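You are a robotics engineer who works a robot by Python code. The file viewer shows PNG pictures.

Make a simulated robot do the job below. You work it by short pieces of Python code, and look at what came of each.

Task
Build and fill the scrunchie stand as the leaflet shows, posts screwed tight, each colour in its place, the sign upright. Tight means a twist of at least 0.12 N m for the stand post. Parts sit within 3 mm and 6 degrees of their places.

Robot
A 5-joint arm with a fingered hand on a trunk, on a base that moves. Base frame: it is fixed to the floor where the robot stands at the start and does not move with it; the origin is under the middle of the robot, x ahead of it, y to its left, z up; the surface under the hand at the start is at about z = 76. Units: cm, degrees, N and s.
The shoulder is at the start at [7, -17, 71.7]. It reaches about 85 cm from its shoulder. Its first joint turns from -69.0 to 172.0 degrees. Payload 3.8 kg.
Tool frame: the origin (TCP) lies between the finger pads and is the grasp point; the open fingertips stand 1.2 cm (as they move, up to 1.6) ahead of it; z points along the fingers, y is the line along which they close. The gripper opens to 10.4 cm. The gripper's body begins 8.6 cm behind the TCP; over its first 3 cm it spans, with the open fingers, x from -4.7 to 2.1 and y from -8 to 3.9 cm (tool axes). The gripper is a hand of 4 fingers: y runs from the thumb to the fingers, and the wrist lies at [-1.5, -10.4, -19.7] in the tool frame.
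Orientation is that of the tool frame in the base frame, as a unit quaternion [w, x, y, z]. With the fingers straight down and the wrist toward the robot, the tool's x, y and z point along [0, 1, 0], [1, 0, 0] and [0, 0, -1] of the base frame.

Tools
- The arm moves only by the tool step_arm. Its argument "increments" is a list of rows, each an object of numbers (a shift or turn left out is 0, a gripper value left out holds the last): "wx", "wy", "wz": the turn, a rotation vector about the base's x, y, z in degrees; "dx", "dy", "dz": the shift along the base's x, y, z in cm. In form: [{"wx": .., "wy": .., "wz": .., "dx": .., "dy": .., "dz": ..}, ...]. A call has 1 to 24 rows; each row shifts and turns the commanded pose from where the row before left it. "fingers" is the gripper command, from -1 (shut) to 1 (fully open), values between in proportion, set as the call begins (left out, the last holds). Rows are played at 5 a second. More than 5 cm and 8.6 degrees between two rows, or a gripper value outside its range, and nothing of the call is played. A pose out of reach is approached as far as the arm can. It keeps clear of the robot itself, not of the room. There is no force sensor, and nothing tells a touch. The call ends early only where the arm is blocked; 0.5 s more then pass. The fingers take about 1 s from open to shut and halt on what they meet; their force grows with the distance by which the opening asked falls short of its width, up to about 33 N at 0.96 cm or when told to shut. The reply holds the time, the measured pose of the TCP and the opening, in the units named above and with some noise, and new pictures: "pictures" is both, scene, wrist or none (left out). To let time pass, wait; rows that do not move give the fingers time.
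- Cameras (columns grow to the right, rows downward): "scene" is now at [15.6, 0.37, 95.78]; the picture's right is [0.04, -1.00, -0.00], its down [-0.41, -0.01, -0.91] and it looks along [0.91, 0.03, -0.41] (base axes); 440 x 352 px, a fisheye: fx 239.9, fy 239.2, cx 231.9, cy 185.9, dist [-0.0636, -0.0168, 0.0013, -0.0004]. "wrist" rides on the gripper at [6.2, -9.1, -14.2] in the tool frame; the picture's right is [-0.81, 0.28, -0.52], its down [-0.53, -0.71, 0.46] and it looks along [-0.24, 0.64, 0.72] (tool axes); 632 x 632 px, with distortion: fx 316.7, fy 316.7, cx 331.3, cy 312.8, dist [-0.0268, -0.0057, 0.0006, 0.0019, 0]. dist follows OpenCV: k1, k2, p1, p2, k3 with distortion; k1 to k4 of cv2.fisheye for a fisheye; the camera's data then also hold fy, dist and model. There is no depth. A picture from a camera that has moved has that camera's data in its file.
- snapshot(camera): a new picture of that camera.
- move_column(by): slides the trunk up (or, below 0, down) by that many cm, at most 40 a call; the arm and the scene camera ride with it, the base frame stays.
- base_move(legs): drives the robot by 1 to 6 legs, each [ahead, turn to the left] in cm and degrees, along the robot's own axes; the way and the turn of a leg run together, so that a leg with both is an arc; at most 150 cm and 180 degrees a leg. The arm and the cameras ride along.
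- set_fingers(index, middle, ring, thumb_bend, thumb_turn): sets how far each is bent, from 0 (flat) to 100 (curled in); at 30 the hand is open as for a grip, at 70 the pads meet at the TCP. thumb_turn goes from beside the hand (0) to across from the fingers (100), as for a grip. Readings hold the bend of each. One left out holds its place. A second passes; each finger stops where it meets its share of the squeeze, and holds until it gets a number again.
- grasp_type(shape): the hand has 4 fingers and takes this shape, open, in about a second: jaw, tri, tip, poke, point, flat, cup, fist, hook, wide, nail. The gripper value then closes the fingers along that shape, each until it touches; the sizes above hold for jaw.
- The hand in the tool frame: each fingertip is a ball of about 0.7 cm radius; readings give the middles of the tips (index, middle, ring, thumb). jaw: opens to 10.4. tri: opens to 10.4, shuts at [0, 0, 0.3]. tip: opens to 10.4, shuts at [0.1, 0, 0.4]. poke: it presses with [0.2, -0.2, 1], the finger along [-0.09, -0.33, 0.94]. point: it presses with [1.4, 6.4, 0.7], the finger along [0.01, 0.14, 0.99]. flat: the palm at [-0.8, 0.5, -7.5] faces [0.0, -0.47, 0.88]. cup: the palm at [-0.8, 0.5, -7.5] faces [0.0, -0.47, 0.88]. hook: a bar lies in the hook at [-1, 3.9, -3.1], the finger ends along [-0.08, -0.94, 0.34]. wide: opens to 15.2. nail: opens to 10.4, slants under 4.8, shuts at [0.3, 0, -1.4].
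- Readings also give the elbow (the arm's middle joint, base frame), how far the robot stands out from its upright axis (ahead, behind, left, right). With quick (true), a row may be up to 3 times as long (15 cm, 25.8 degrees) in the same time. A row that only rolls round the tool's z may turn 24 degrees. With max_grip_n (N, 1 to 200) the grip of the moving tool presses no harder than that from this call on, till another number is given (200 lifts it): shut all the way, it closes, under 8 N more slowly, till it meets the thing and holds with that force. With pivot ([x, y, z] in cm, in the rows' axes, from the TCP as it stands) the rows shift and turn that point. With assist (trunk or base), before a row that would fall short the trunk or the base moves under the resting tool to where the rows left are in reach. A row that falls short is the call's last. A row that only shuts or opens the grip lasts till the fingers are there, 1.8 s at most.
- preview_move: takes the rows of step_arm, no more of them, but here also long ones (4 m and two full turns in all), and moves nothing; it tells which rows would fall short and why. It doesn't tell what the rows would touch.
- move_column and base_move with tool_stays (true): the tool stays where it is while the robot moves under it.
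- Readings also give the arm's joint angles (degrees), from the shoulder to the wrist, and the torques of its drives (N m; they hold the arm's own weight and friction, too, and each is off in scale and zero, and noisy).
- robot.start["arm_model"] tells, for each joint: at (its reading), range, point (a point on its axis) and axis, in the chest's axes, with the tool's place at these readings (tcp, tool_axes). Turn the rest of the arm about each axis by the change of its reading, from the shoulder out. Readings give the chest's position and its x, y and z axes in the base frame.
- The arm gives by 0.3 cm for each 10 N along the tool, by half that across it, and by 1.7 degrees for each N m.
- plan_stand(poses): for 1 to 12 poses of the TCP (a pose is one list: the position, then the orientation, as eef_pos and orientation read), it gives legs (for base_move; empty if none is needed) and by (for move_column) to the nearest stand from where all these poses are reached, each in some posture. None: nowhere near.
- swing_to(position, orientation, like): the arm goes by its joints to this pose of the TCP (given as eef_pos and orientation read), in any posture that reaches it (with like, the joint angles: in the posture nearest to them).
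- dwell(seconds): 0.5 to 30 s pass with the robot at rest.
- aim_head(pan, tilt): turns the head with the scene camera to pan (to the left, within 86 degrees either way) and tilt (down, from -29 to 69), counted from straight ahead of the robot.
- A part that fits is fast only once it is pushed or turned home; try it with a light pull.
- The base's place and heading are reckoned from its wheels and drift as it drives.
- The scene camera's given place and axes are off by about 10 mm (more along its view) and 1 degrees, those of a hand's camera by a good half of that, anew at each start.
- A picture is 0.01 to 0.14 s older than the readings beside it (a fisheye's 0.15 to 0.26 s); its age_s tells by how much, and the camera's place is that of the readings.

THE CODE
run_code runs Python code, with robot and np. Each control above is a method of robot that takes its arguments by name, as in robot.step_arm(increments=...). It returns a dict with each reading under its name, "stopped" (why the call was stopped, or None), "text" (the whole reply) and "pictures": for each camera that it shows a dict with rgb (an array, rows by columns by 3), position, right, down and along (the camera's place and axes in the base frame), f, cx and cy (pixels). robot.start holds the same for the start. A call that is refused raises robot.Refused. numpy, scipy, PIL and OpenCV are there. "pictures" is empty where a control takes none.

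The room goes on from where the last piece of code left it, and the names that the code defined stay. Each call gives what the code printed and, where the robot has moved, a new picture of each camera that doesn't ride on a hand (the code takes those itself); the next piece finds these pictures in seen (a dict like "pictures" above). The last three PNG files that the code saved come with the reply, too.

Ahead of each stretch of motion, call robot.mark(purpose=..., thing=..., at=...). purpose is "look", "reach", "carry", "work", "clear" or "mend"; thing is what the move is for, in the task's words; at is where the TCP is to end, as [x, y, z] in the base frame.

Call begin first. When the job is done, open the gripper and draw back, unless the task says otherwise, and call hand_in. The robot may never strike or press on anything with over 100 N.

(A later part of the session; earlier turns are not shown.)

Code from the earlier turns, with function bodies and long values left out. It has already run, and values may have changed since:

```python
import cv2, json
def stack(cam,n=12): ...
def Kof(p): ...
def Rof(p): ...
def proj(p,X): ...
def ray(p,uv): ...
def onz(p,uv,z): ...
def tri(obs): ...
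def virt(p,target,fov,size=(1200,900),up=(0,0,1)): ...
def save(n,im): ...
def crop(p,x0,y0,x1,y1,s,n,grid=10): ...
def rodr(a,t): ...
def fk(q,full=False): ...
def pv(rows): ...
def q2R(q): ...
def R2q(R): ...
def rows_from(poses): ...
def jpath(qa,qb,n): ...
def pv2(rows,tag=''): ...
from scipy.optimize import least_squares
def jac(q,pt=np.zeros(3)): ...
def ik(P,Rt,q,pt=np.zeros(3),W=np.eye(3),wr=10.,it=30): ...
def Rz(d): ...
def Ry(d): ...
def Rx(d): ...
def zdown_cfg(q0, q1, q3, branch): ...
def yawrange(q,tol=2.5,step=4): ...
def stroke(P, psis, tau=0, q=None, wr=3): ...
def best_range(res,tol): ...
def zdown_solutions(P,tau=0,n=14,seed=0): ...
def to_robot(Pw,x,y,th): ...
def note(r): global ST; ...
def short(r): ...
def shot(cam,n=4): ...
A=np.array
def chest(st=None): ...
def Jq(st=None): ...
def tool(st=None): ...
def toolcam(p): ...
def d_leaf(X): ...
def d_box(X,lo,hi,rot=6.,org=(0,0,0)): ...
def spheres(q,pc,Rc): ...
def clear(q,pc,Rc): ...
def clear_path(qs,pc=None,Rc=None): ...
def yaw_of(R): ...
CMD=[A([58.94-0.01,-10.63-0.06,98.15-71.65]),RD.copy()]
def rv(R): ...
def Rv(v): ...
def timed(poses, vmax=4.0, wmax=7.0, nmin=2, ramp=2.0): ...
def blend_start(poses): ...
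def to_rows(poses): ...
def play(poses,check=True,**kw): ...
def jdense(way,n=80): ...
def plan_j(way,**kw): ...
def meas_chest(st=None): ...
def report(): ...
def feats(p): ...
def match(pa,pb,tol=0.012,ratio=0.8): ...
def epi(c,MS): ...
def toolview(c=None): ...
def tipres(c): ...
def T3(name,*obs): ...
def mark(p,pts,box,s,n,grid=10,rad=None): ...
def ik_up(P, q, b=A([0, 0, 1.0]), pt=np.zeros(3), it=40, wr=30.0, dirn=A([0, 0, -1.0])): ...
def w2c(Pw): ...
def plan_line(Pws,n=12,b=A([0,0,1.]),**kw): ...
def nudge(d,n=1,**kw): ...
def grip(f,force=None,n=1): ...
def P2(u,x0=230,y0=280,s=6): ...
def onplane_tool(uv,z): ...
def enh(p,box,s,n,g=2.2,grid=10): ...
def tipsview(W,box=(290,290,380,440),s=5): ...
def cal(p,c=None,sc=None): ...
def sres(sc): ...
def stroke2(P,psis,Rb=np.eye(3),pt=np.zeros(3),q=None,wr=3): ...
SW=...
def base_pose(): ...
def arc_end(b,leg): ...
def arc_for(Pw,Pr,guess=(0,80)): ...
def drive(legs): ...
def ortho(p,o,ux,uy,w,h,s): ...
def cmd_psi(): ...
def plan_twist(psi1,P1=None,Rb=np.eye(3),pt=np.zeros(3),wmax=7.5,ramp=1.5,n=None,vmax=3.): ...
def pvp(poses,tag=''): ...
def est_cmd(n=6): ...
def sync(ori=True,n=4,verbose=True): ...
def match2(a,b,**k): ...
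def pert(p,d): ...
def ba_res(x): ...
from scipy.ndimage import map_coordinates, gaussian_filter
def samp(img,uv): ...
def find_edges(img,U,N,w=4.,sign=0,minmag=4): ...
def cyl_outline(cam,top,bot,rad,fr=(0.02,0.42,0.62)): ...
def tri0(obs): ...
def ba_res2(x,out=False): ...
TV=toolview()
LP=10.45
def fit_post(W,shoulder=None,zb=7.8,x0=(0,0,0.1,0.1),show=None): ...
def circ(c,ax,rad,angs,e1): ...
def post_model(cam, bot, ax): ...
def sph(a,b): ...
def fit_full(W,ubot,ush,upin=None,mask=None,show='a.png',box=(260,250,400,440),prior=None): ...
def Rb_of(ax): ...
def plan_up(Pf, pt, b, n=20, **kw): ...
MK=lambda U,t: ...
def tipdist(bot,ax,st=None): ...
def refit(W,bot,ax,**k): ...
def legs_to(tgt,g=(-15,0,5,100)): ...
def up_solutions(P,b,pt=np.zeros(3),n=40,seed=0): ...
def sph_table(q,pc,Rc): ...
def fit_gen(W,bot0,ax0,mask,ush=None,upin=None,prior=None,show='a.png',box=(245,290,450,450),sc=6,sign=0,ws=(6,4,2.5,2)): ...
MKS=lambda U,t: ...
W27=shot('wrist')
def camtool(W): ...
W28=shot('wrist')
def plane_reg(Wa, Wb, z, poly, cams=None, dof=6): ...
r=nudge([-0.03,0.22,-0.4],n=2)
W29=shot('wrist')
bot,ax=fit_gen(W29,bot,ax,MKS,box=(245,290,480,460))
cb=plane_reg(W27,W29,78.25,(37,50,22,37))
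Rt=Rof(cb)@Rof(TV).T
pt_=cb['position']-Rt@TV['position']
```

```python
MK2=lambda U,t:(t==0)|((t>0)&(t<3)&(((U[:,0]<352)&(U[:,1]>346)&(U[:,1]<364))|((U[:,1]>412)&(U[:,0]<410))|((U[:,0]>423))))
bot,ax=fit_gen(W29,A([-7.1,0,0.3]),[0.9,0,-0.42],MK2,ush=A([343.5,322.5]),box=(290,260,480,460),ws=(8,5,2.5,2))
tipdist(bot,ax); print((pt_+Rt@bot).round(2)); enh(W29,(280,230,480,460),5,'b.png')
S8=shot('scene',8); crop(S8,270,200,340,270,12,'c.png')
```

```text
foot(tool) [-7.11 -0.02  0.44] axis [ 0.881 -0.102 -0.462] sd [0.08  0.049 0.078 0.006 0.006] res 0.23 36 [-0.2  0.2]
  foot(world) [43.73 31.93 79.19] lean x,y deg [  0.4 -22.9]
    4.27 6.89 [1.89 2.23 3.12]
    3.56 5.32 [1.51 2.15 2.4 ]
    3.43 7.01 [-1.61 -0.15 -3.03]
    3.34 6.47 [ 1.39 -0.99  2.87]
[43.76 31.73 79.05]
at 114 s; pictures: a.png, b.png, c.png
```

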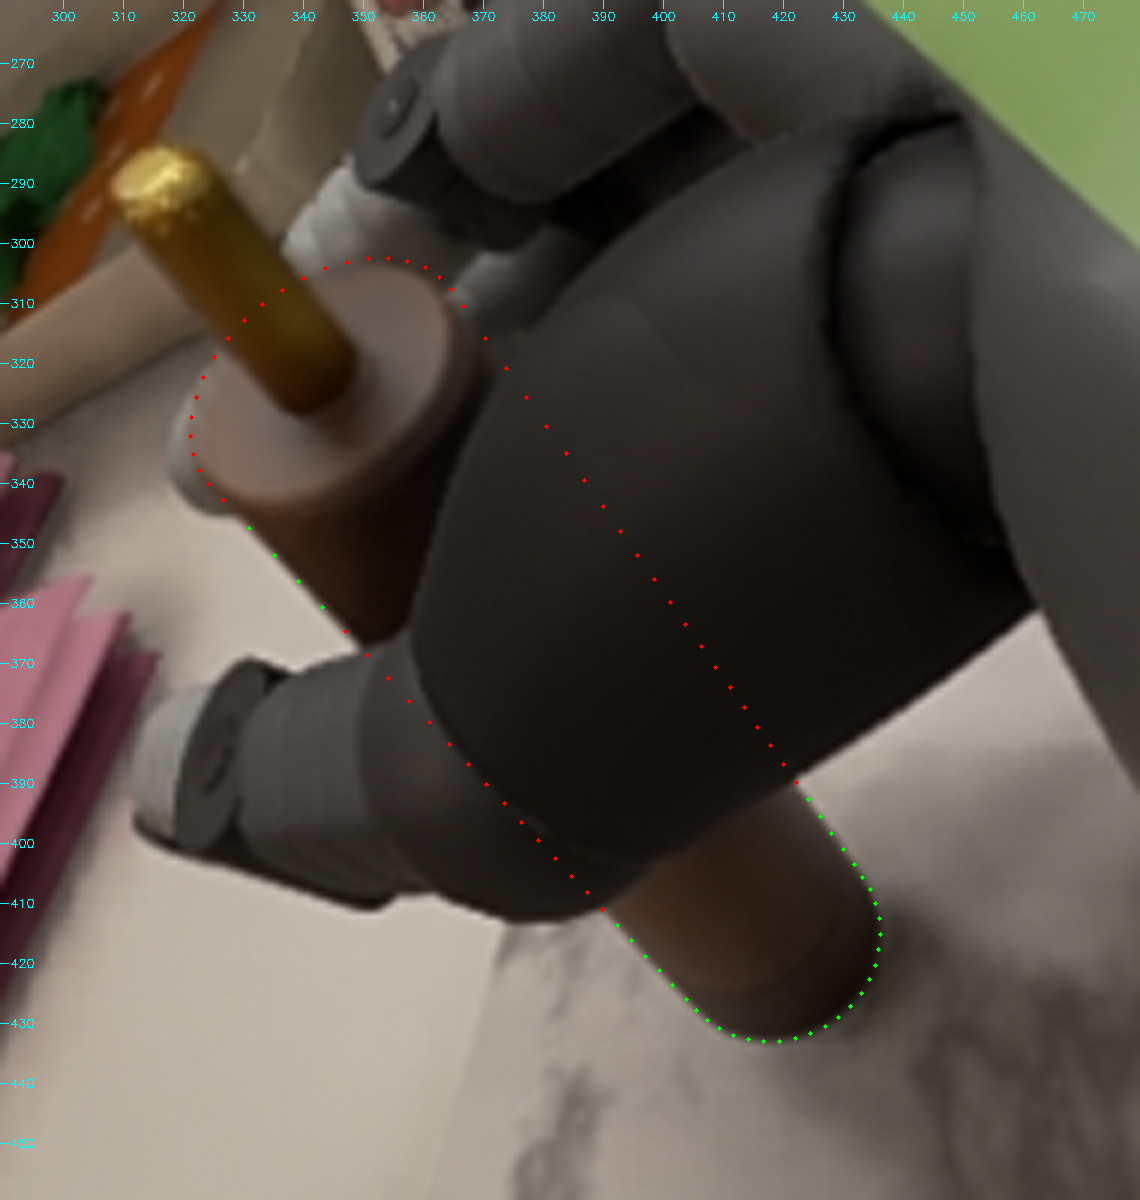

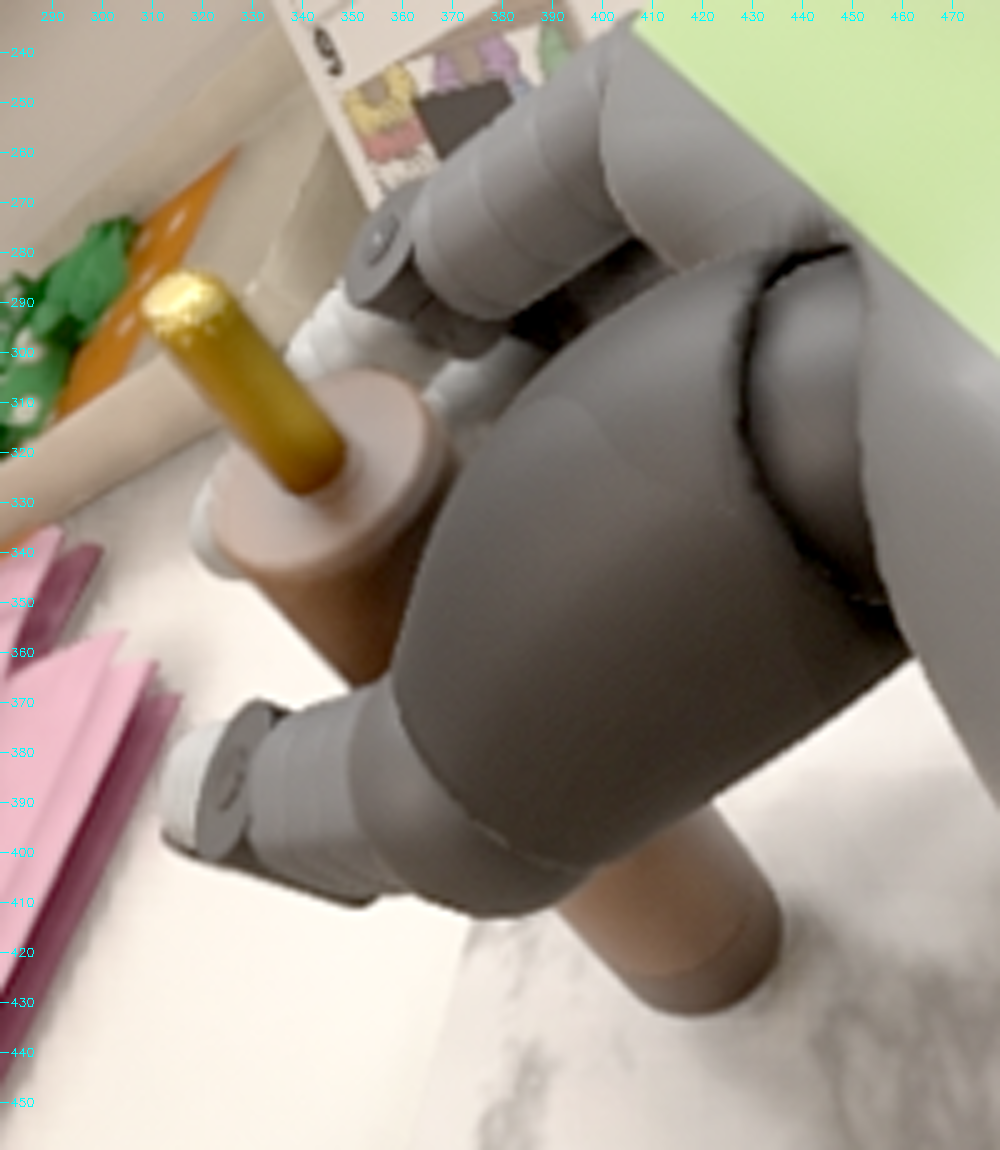

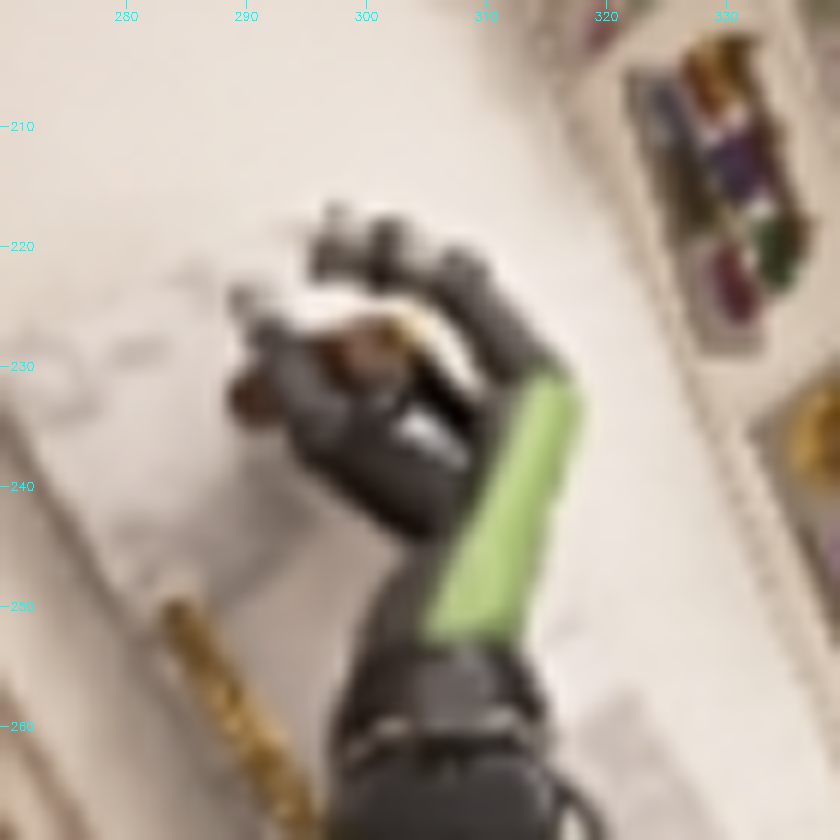

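```python
robot.mark(purpose='mend',thing='stand post',at=[43.8,33.9,86.2])
sync(); r=nudge([0,1.1,0],n=4); short(r); print(r['fingertips'])
W30=shot('wrist'); enh(W30,(260,250,480,460),5,'b.png')
```

```text
sync: cmd-mine [-0.03  0.02  0.03] meas-cmd [-0.07 -0.08 -0.08]
t 115.1 stopped None pos [43.9, 33.2, 86.24] q [-0.535, 0.46, 0.574, 0.415] gap 1.61 bend [63.0, 63.0, 95.0, 64.0, 100.0] 
  J [18.1  3.9 31.4 36.2 91.6] T [10.47  1.25  6.02  0.8   0.13] robot [3.81, -17.46, 68.3] chest [3.76, -17.53, 138.42] [0.3753, 0.9269, -0.0003]
[[0.86, 1.57, 0.42], [-0.91, 1.59, 0.38], [-2.53, -0.72, -5.47], [0.01, -1.82, 0.25]]
at 115 s; pictures: scene, b.png
```

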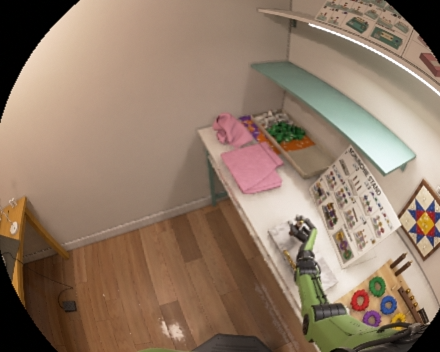

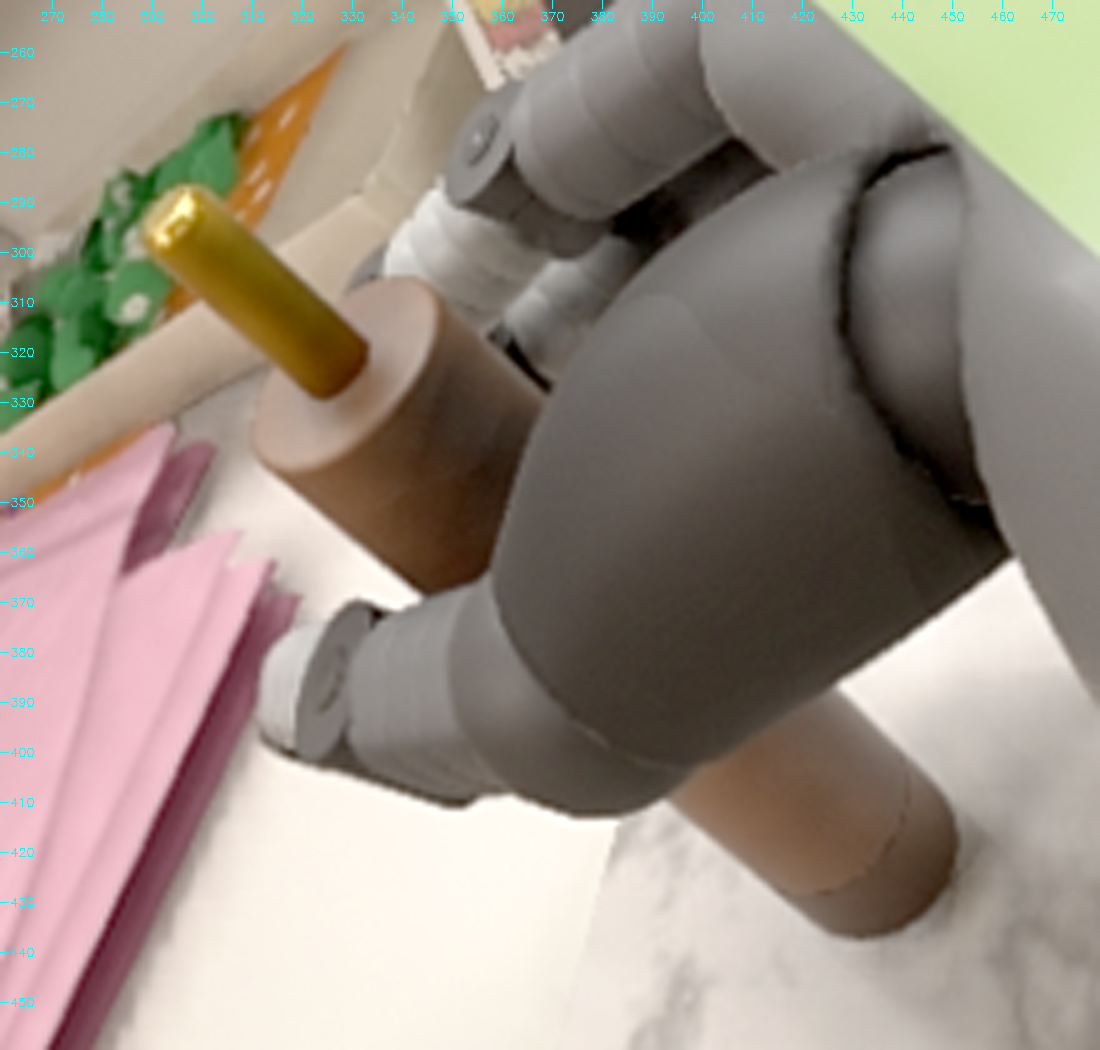

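```python
MK2=lambda U,t:(t==0)|((t>0)&(t<3)&(((U[:,0]<342)&(U[:,1]>340)&(U[:,1]<365))|((U[:,1]>412)&(U[:,0]<425))|((U[:,0]>428))))
def regfoot(W,bot):
    cb=plane_reg(W27,W,78.25,(37,50,22,37)); Rt=Rof(cb)@Rof(TV).T; pt_=cb['position']-Rt@TV['position']; print('foot(reg)',(pt_+Rt@bot).round(2))
bot,ax=fit_gen(W30,A([-7.1,-0.3,-0.7]),[0.97,0,-0.24],MK2,ush=A([328,323.5]),upin=A([294.5,293]),box=(280,270,480,460),ws=(8,5,2.5,2)); regfoot(W30,bot)
```

```text
foot(tool) [-7.52 -0.32 -0.53] axis [ 0.956 -0.058 -0.289] sd [0.056 0.03  0.046 0.007 0.006] res 0.2 40 [ 0.3  0.3 -0.3 -0.3]
  foot(world) [43.74 32.01 78.76] lean x,y deg [  0.4 -12.2]
reg [ 0.01  0.05 -0.01  0.05 -0.15  0.  ] 5635 0.97
foot(reg) [43.77 31.85 78.76]
at 115 s; pictures: a.png
```

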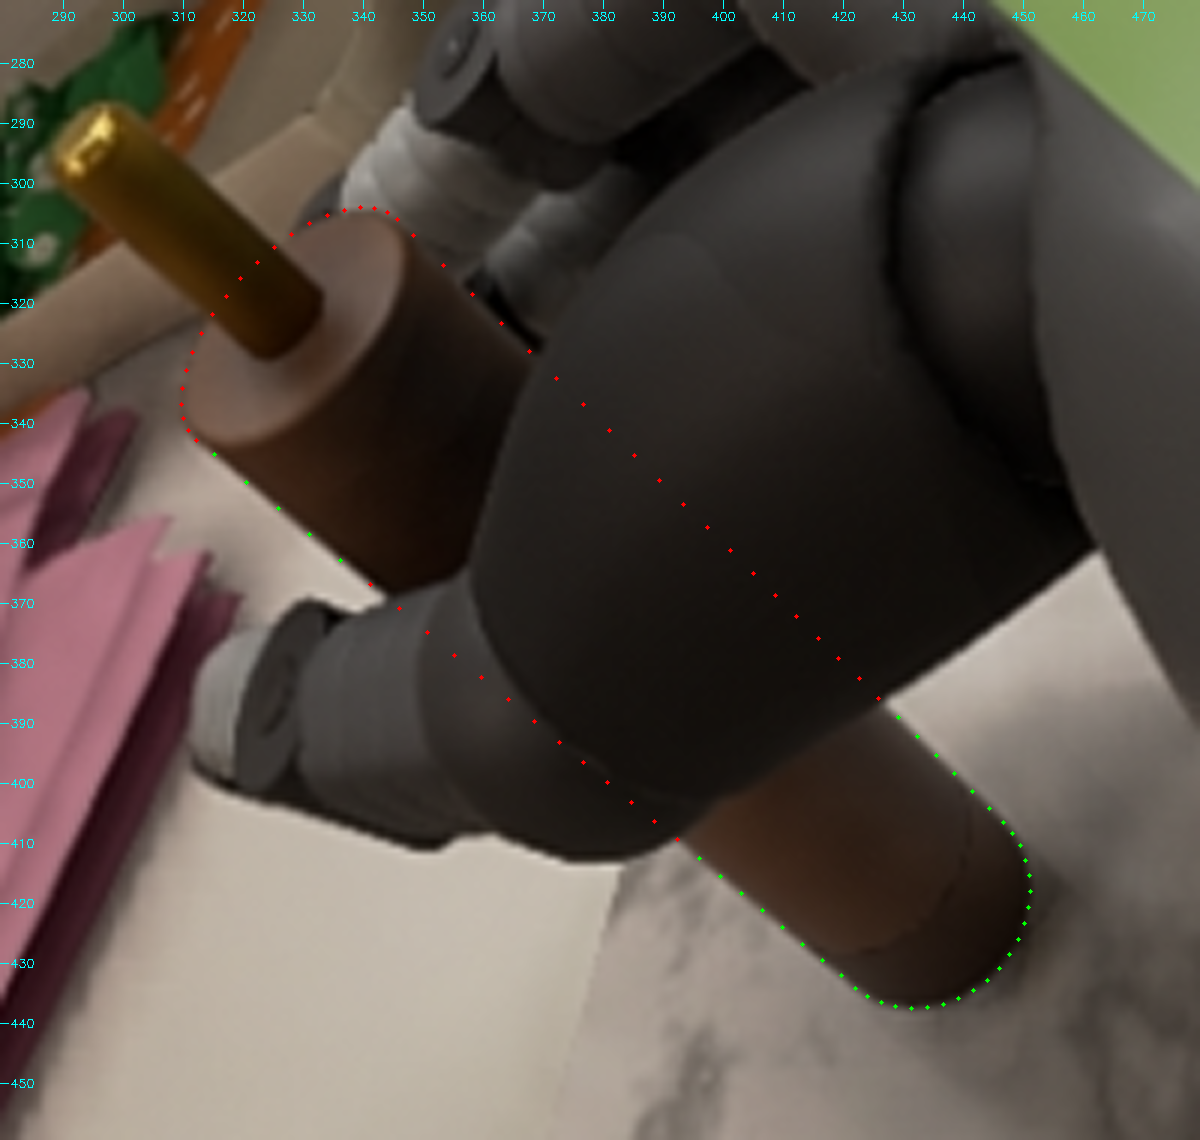

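```python
r=nudge([0,1.05,0],n=4); short(r)
W31=shot('wrist'); enh(W31,(250,250,480,460),5,'b.png')
```

```text
t 116.2 stopped None pos [43.68, 34.15, 86.25] q [-0.535, 0.46, 0.575, 0.414] gap 1.61 bend [63.0, 63.0, 95.0, 64.0, 100.0] 
  J [20.9  3.4 26.8 38.  91.1] T [10.01  0.46  6.26  0.8   0.09] robot [3.81, -17.46, 68.3] chest [3.75, -17.54, 138.42] [0.3753, 0.9269, -0.0002]
at 116 s; pictures: scene, b.png
```

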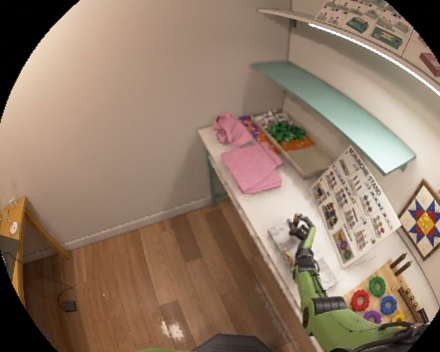

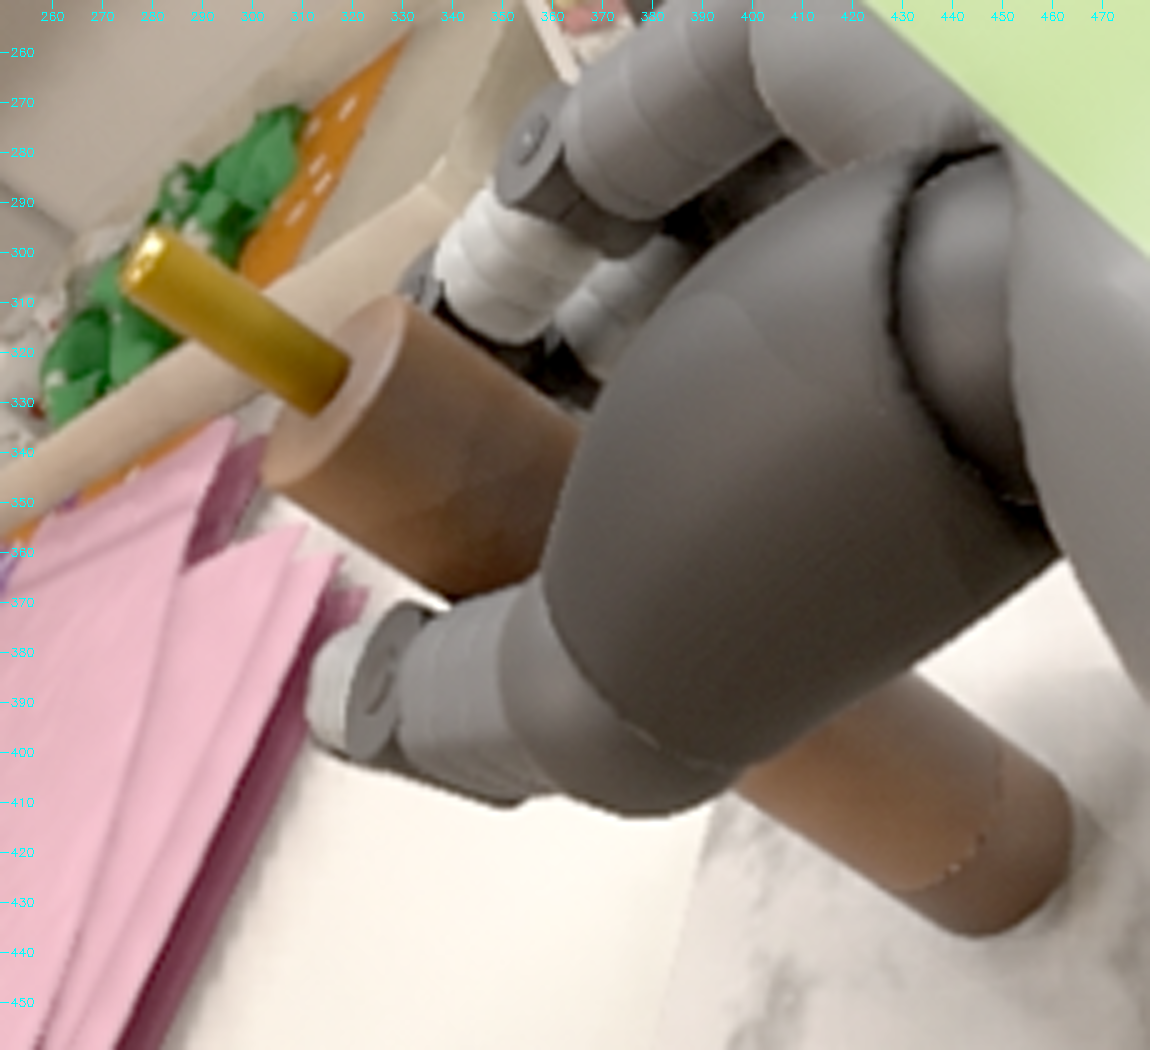

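```python
MK2=lambda U,t:(t==0)|((t>0)&(t<3)&(((U[:,0]<338)&(U[:,1]>344)&(U[:,1]<368))|((U[:,1]>410)&(U[:,0]<440))|((U[:,0]>435))))
bot,ax=fit_gen(W31,A([-7.5,-0.3,-1.6]),[0.99,0,-0.1],MK2,ush=A([315.7,327]),upin=A([278.3,302]),box=(265,280,480,460),ws=(8,5,2.5,2)); regfoot(W31,bot)
tipdist(bot,ax)
```

```text
foot(tool) [-7.81 -0.34 -1.44] axis [ 0.996 -0.02  -0.083] sd [0.048 0.024 0.032 0.012 0.01 ] res 0.29 39 [-0.1  0.5  0.  -1. ]
  foot(world) [43.9  31.83 78.65] lean x,y deg [-0.3 -0.2]
reg [-0.    0.05 -0.01 -0.03  0.   -0.05] 5337 0.97
foot(reg) [43.85 31.83 78.59]
    3.3 8.45 [0.25 2.08 2.56]
    3.15 6.69 [0.24 2.06 2.37]
    3.59 5.6 [-0.3  -0.27 -3.57]
    2.75 7.63 [ 0.18 -1.27  2.43]
at 116 s; pictures: a.png
```

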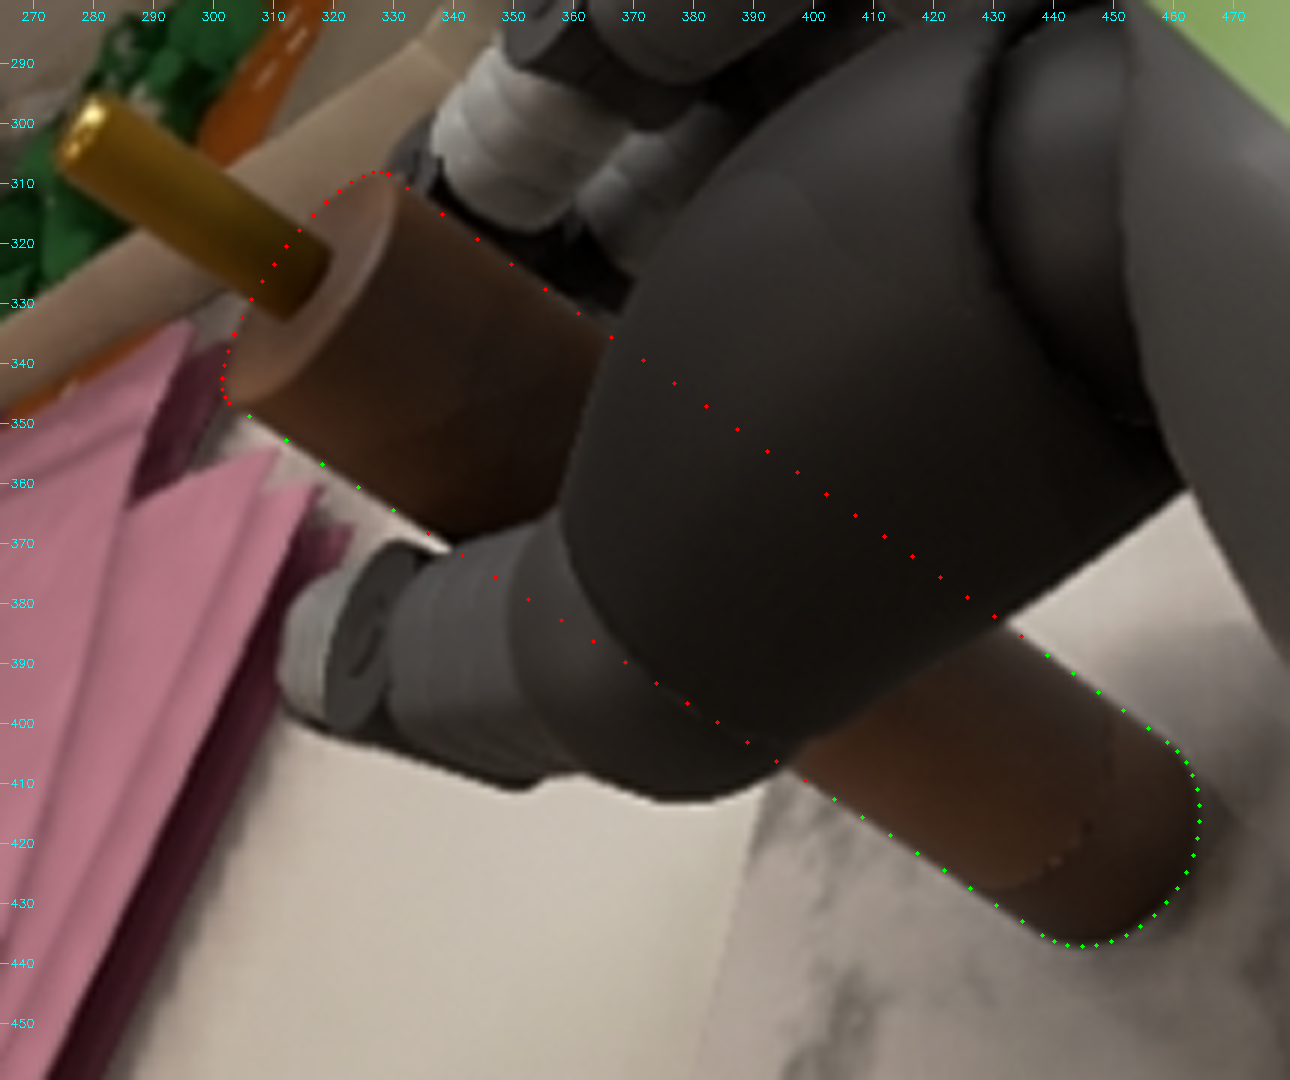

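```python
robot.mark(purpose='clear',thing='stand post',at=[43.7,32.5,86.3])
sync(); qs,poses=plan_up(CMD[0]+chest()[1].T@A([0.35,-1.6,0.]),np.zeros(3),-ax,vmax=0.6,ramp=1)
r=play(poses,fingers=0.1); short(r)
W32=shot('wrist'); enh(W32,(240,260,480,470),5,'b.png')
```

```text
sync: cmd-mine [-0.13 -0.06  0.14] meas-cmd [-0.08  0.03  0.04]
IK worst [0. 0.] end q [16.7  4.4 33.6 35.1 92.3] psi -54.6
t 117.5 stopped None pos [44.23, 32.62, 86.29] q [-0.535, 0.461, 0.574, 0.416] gap 5.6 bend [48.0, 48.0, 95.0, 50.0, 100.0] 
  J [16.8  4.5 33.6 35.3 92.1] T [9.59 1.51 6.24 0.78 0.17] robot [3.81, -17.46, 68.3] chest [3.74, -17.56, 138.42] [0.3753, 0.9269, 0.0]
at 117 s; pictures: scene, b.png
```

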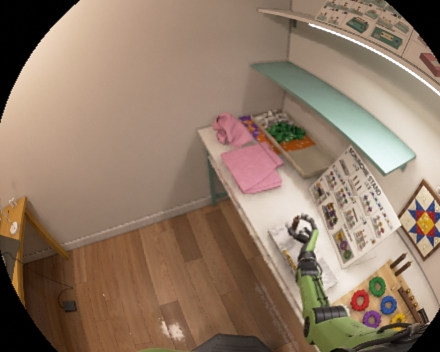

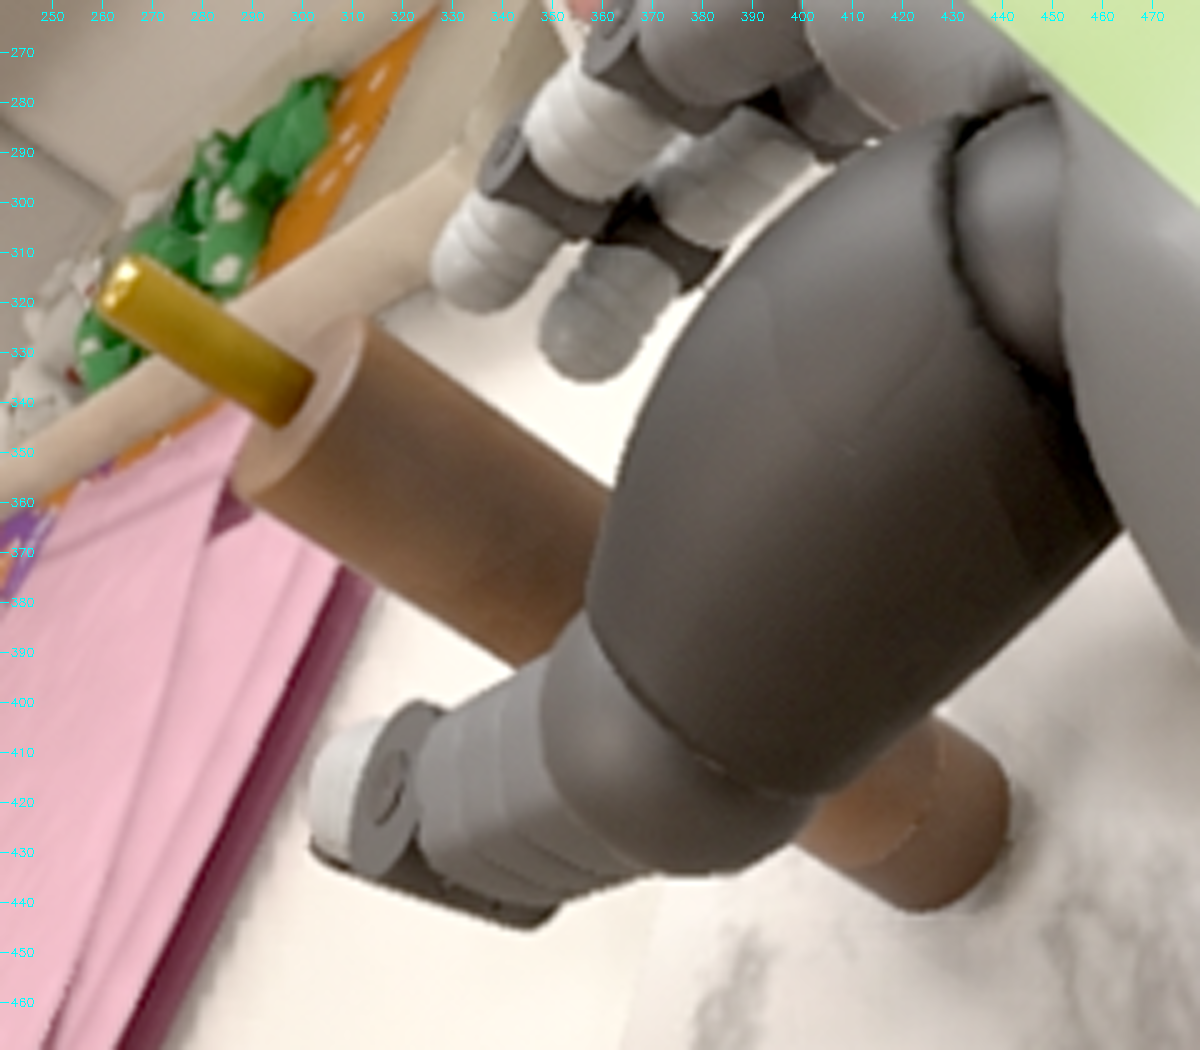

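```python
MK2=lambda U,t:(t==0)|((t>0)&(t<3)&(((U[:,0]<340)&(U[:,1]>360)&(U[:,1]<390))|((U[:,1]>422)&(U[:,0]<420))|((U[:,0]>428))|((U[:,0]>322)&(U[:,0]<358)&(U[:,1]<356))))
bot,ax=fit_gen(W32,A([-7.7,-0.5,0.2]),[0.99,0,-0.1],MK2,ush=A([299.3,339.3]),upin=A([263.3,316]),box=(250,290,460,460),ws=(8,5,2.5,2),show=None)
p,R=camtool(W32); SL=p+R@bot; print(SL)
r=note(robot.move_column(by=6.5)); short(r); sync()
q1_,_,_=ik_up(CMD[0]-CMD[1][:,2]*6+[0,0,3.5],Jq(),b=-ax)
qS=stroke2(SW,[-70,-40,-20,5])[-1][3]
qs,poses=plan_j([q1_,qS]); print(len(poses),clear_path(qs)); pc,Rc=chest()
print([(Rc@p+pc).round(0).tolist() for p,R in poses])
leg,end=arc_for(SL,SW,(15,30)); print(leg,end)
for f in np.linspace(0,1,5):
    x,y,th=arc_end(base_pose(),leg*f); print(round(x,1),round(y,1),round(th),(Rz(th)@SW+[x,y,pc[2]]).round(1),clear_path([qS],A([x,y,pc[2]]),Rz(th)))
pvp(poses)
```

```text
foot(tool) [-7.64 -0.46  0.17] axis [ 0.995 -0.027 -0.095] sd [0.03  0.018 0.027 0.007 0.005] res 0.28 43 [-0.5  0.9 -0.2 -0.1]
  foot(world) [43.84 32.07 78.85] lean x,y deg [-0.5 -1.1]
[43.83934654 32.0735052  78.84716103]
t 118.8 stopped None pos [44.19, 32.48, 92.7] q [-0.535, 0.461, 0.574, 0.416] gap 5.6 bend [48.0, 48.0, 95.0, 50.0, 100.0] 
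  J [16.7  4.4 33.8 35.2 92.1] T [9.1  1.22 6.26 0.82 0.17] robot [3.81, -17.46, 68.3] chest [3.91, -17.57, 144.89] [0.3753, 0.9269, -0.0002]
sync: cmd-mine [-0.05  0.06  0.07] meas-cmd [-0.07 -0.05 -0.05]
20 {'leaf': 10.6, 'green': 20.0, 'upper': 18.1, 'wall': 37.2, 'table': 7.6}
[[44.0, 33.0, 93.0], [44.0, 32.0, 94.0], [45.0, 30.0, 97.0], [46.0, 26.0, 97.0], [46.0, 22.0, 96.0], [47.0, 19.0, 95.0], [48.0, 16.0, 95.0], [48.0, 13.0, 95.0], [49.0, 10.0, 94.0], [50.0, 8.0, 94.0], [50.0, 6.0, 94.0], [51.0, 4.0, 94.0], [51.0, 2.0, 94.0], [52.0, -0.0, 94.0], [52.0, -2.0, 94.0], [53.0, -3.0, 94.0], [53.0, -5.0, 94.0], [54.0, -6.0, 94.0], [55.0, -7.0, 94.0], [55.0, -8.0, 94.0]]
[14.9432055  31.45097147] (np.float64(5.533737643780279), np.float64(-2.9033064913933195), np.float64(99.4080429813353))
3.9 -17.6 68 [54.8 -7.7 94.4] {'leaf': 15.0, 'green': 29.7, 'upper': 18.1, 'wall': 37.2, 'table': 14.6}
5.1 -14.0 76 [54.2  2.7 94.4] {'leaf': 10.3, 'green': 21.3, 'upper': 14.0, 'wall': 37.0, 'table': 14.6}
5.7 -10.3 84 [52.1 12.9 94.4] {'leaf': 13.1, 'green': 16.2, 'upper': 11.3, 'wall': 37.4, 'table': 14.6}
5.9 -6.6 92 [48.6 22.8 94.4] {'leaf': 17.8, 'green': 15.2, 'upper': 9.9, 'wall': 35.9, 'table': 14.6}
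5.5 -2.9 99 [43.8 32.1 94.4] {'leaf': 22.9, 'green': 15.3, 'upper': 9.8, 'wall': 35.8, 'table': 14.6}
 every row is in reach
at 119 s; pictures: scene
```

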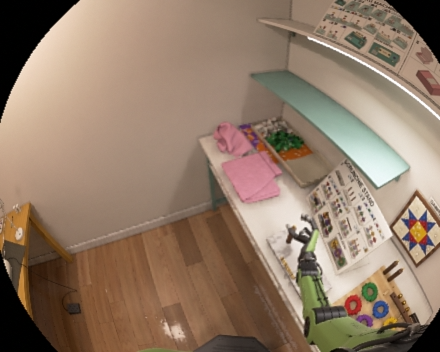

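```python
robot.mark(purpose='reach',thing='stand post',at=[43.8,32.0,86.6])
r=play(poses,fingers=0.0); short(r)
r=drive([leg])
W33=shot('wrist'); mark(W33,[SL,SL+[0,0,10.45],SL+[0,0,12.78]],(200,300,400,470),6,'a.png')
```

```text
t 123.0 stopped None pos [54.97, -7.73, 94.31] q [0.002, 0.151, 0.989, 0.007] gap 5.12 bend [50.0, 50.0, 95.0, 50.0, 100.0] 
  J [-53.3  71.2 102.7  -9.7  67.4] T [-0.01  8.44  2.84  0.25  0.17] robot [3.81, -17.46, 68.3] chest [3.92, -17.59, 144.88] [0.3753, 0.9269, -0.0001]
t 125.1 stopped None pos [44.41, 31.95, 94.45] q [0.001, -0.117, 0.993, 0.006] gap 5.12 bend [50.0, 50.0, 95.0, 50.0, 100.0] 
  J [-53.4  71.5 102.7  -9.7  67.6] T [1.24 7.62 2.68 0.28 0.14] robot [5.35, -2.93, 98.6] chest [5.62, -2.79, 144.94] [-0.1521, 0.9884, 0.0013]
base [ 5.62 -2.79 98.75]
at 125 s; pictures: scene, a.png
```

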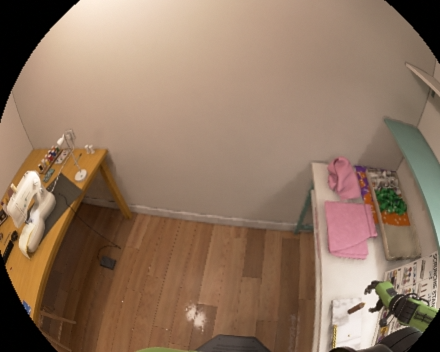

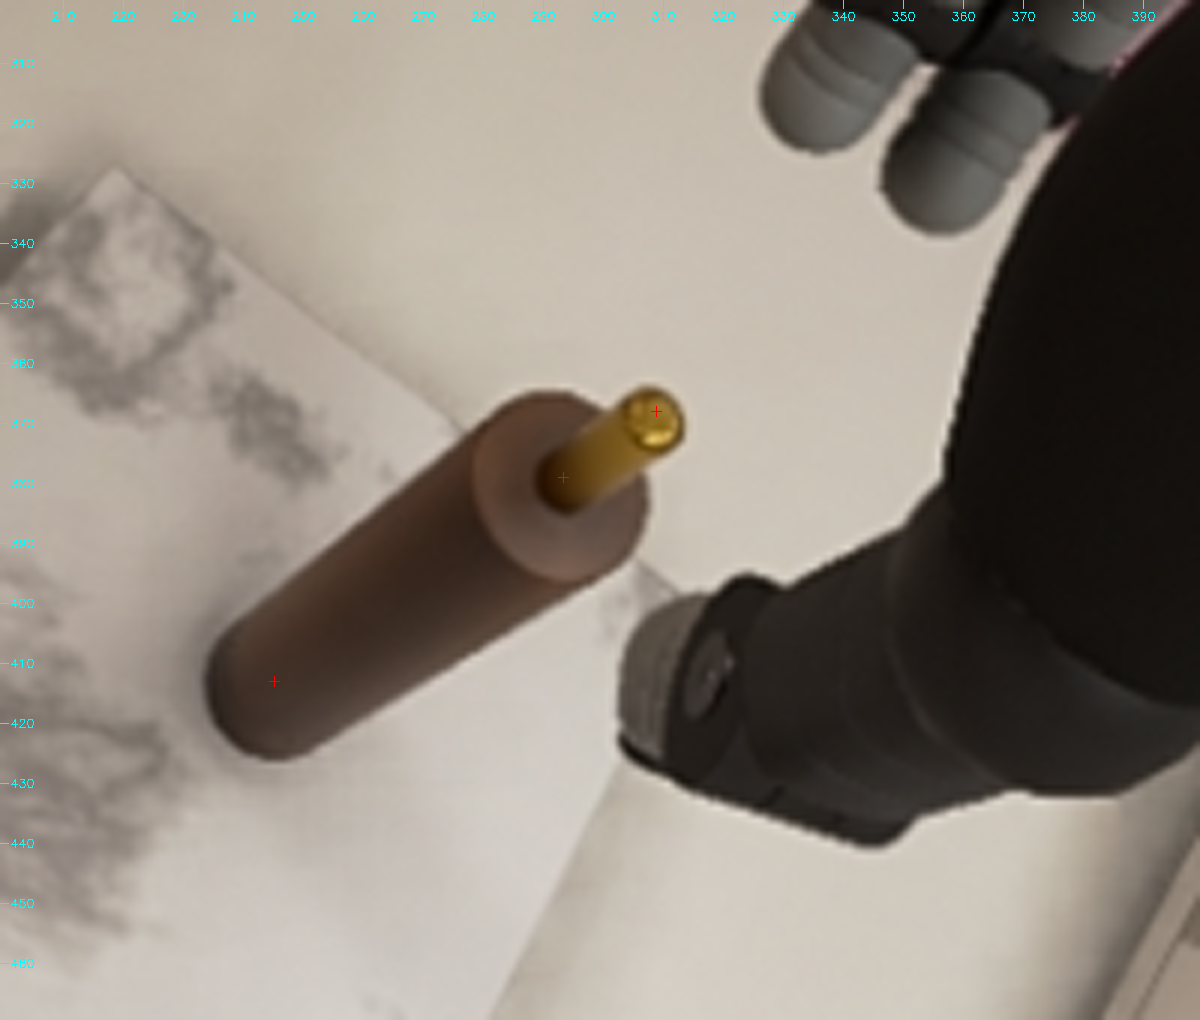

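```python
UP=A([0,0,1.])
def handmask(W):
    m=np.zeros((632,632),np.uint8); cv2.fillPoly(m,[A([[398,210],[632,235],[632,600],[540,480],[465,400],[400,440],[352,400],[352,330],[380,290]])],1)
    for i,t in enumerate(W['st']['fingertips']):
        u=proj(TV,t)[0]
        if i==3: cv2.line(m,(int(u[0]+4),int(u[1])),(385,395),1,46)
        elif i<2: cv2.line(m,(int(u[0]),int(u[1])),(405+20*i,255+15*i),1,30)
    return m
def fit_stand(W,P0,show='a.png',zsd=0.15,free=False,box=(200,280,400,450),ws=(6,3,2)):
    cam=cal(W); img=gaussian_filter(W['rgbf'],(0.5,0.5,0)); hm=handmask(W); x=np.r_[P0,0,0]
    def geo(x): v=A([x[3],x[4],1.]); return x[:3],v/np.linalg.norm(v)
    for w in ws:
        U,N,tag=post_model(cam,*geo(x)); E,ok=find_edges(img,U,N,w,sign=1,minmag=8)
        Ui=np.clip(U.round().astype(int),0,631); ok&=hm[Ui[:,1],Ui[:,0]]==0
        def res(y):
            U2,_,_=post_model(cam,*geo(y)); e=((E-U2)*N).sum(1)[ok]/0.4
            return np.r_[np.sign(e)*np.sqrt(np.log1p(e*e)),(y[2]-P0[2])/zsd,y[3:]/(0.05 if free else 0.002)]
        s=least_squares(res,x); x=s.x
    bot,ax=geo(x); print('standing post foot',bot.round(2),'lean',np.degrees(x[3:]).round(1),'res',np.median(np.abs(s.fun)).round(2),ok.sum())
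    if show:
        c=crop(W,*box,6,show); U,N,tag=post_model(cam,bot,ax)
        for u,o in zip(U,ok): cv2.circle(c,(int((u[0]-box[0]+.5)*6),int((u[1]-box[1]+.5)*6)),2,(0,255,0) if o else (255,0,0),-1)
        save(show,c)
    return bot
PB=fit_stand(W33,SL,zsd=0.3)
GP=A([0.12,0.05,0.])
def best_z(Pxy,lo=-115,hi=5,pt=GP,Rb=np.eye(3)):
    ps=list(np.linspace(lo,hi,13)); zs=np.arange(-52.5,-48.4,0.15)
    e=[max(r_[1]+10*r_[2] for r_ in stroke2(np.r_[Pxy,z],ps,pt=pt,Rb=Rb)) for z in zs]; i=int(np.argmin(e)); print('best z_rel',round(zs[i],2),'tilt',round(e[i],2)); return zs[i]
sync(); Pxy=w2c(PB)[:2]; print(Pxy); zr=best_z(Pxy)
qs,poses=plan_twist(5,P1=np.r_[Pxy,zr],pt=GP); r=play(poses); short(r)
r=note(robot.move_column(by=float(PB[2]+LP-2.6-r['eef_pos'][2]))); short(r)
W34=shot('wrist'); PB2=fit_stand(W34,PB,show='b.png',box=(240,290,400,430)); p,R=camtool(W34); print('post in tool',R.T@(PB2+[0,0,LP-2.6]-p))
```

```text
standing post foot [43.93 32.17 78.59] lean [ 0.  -0.1] res 0.25 93
sync: cmd-mine [ 0.24 -0.06 -0.05] meas-cmd [-0.11 -0.08  0.07]
[ 28.63670915 -43.21011476]
best z_rel -50.1 tilt 0.77
twist 5 -> 5 worst tilt 1.40
t 126.0 stopped None pos [44.09, 32.14, 94.81] q [0.001, -0.118, 0.993, 0.001] gap 5.12 bend [50.0, 50.0, 95.0, 50.0, 100.0] 
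  J [-53.9  72.7 103.6 -10.7  68.8] T [0.29 8.28 2.7  0.24 0.18] robot [5.35, -2.93, 98.6] chest [5.55, -2.42, 144.9] [-0.152, 0.9884, -0.0001]
t 127.5 stopped None pos [43.92, 32.29, 86.45] q [0.001, -0.118, 0.993, 0.001] gap 5.12 bend [50.0, 50.0, 95.0, 50.0, 100.0] 
  J [-53.8  72.9 103.8 -10.9  69. ] T [0.41 7.37 2.73 0.23 0.13] robot [5.35, -2.93, 98.6] chest [5.46, -2.56, 136.52] [-0.1521, 0.9884, 0.0002]
standing post foot [43.82 32.17 78.77] lean [-0. -0.] res 0.23 54
post in tool [ 0.06223929 -0.12762413 -0.20871681]
at 128 s; pictures: scene, a.png, b.png
```

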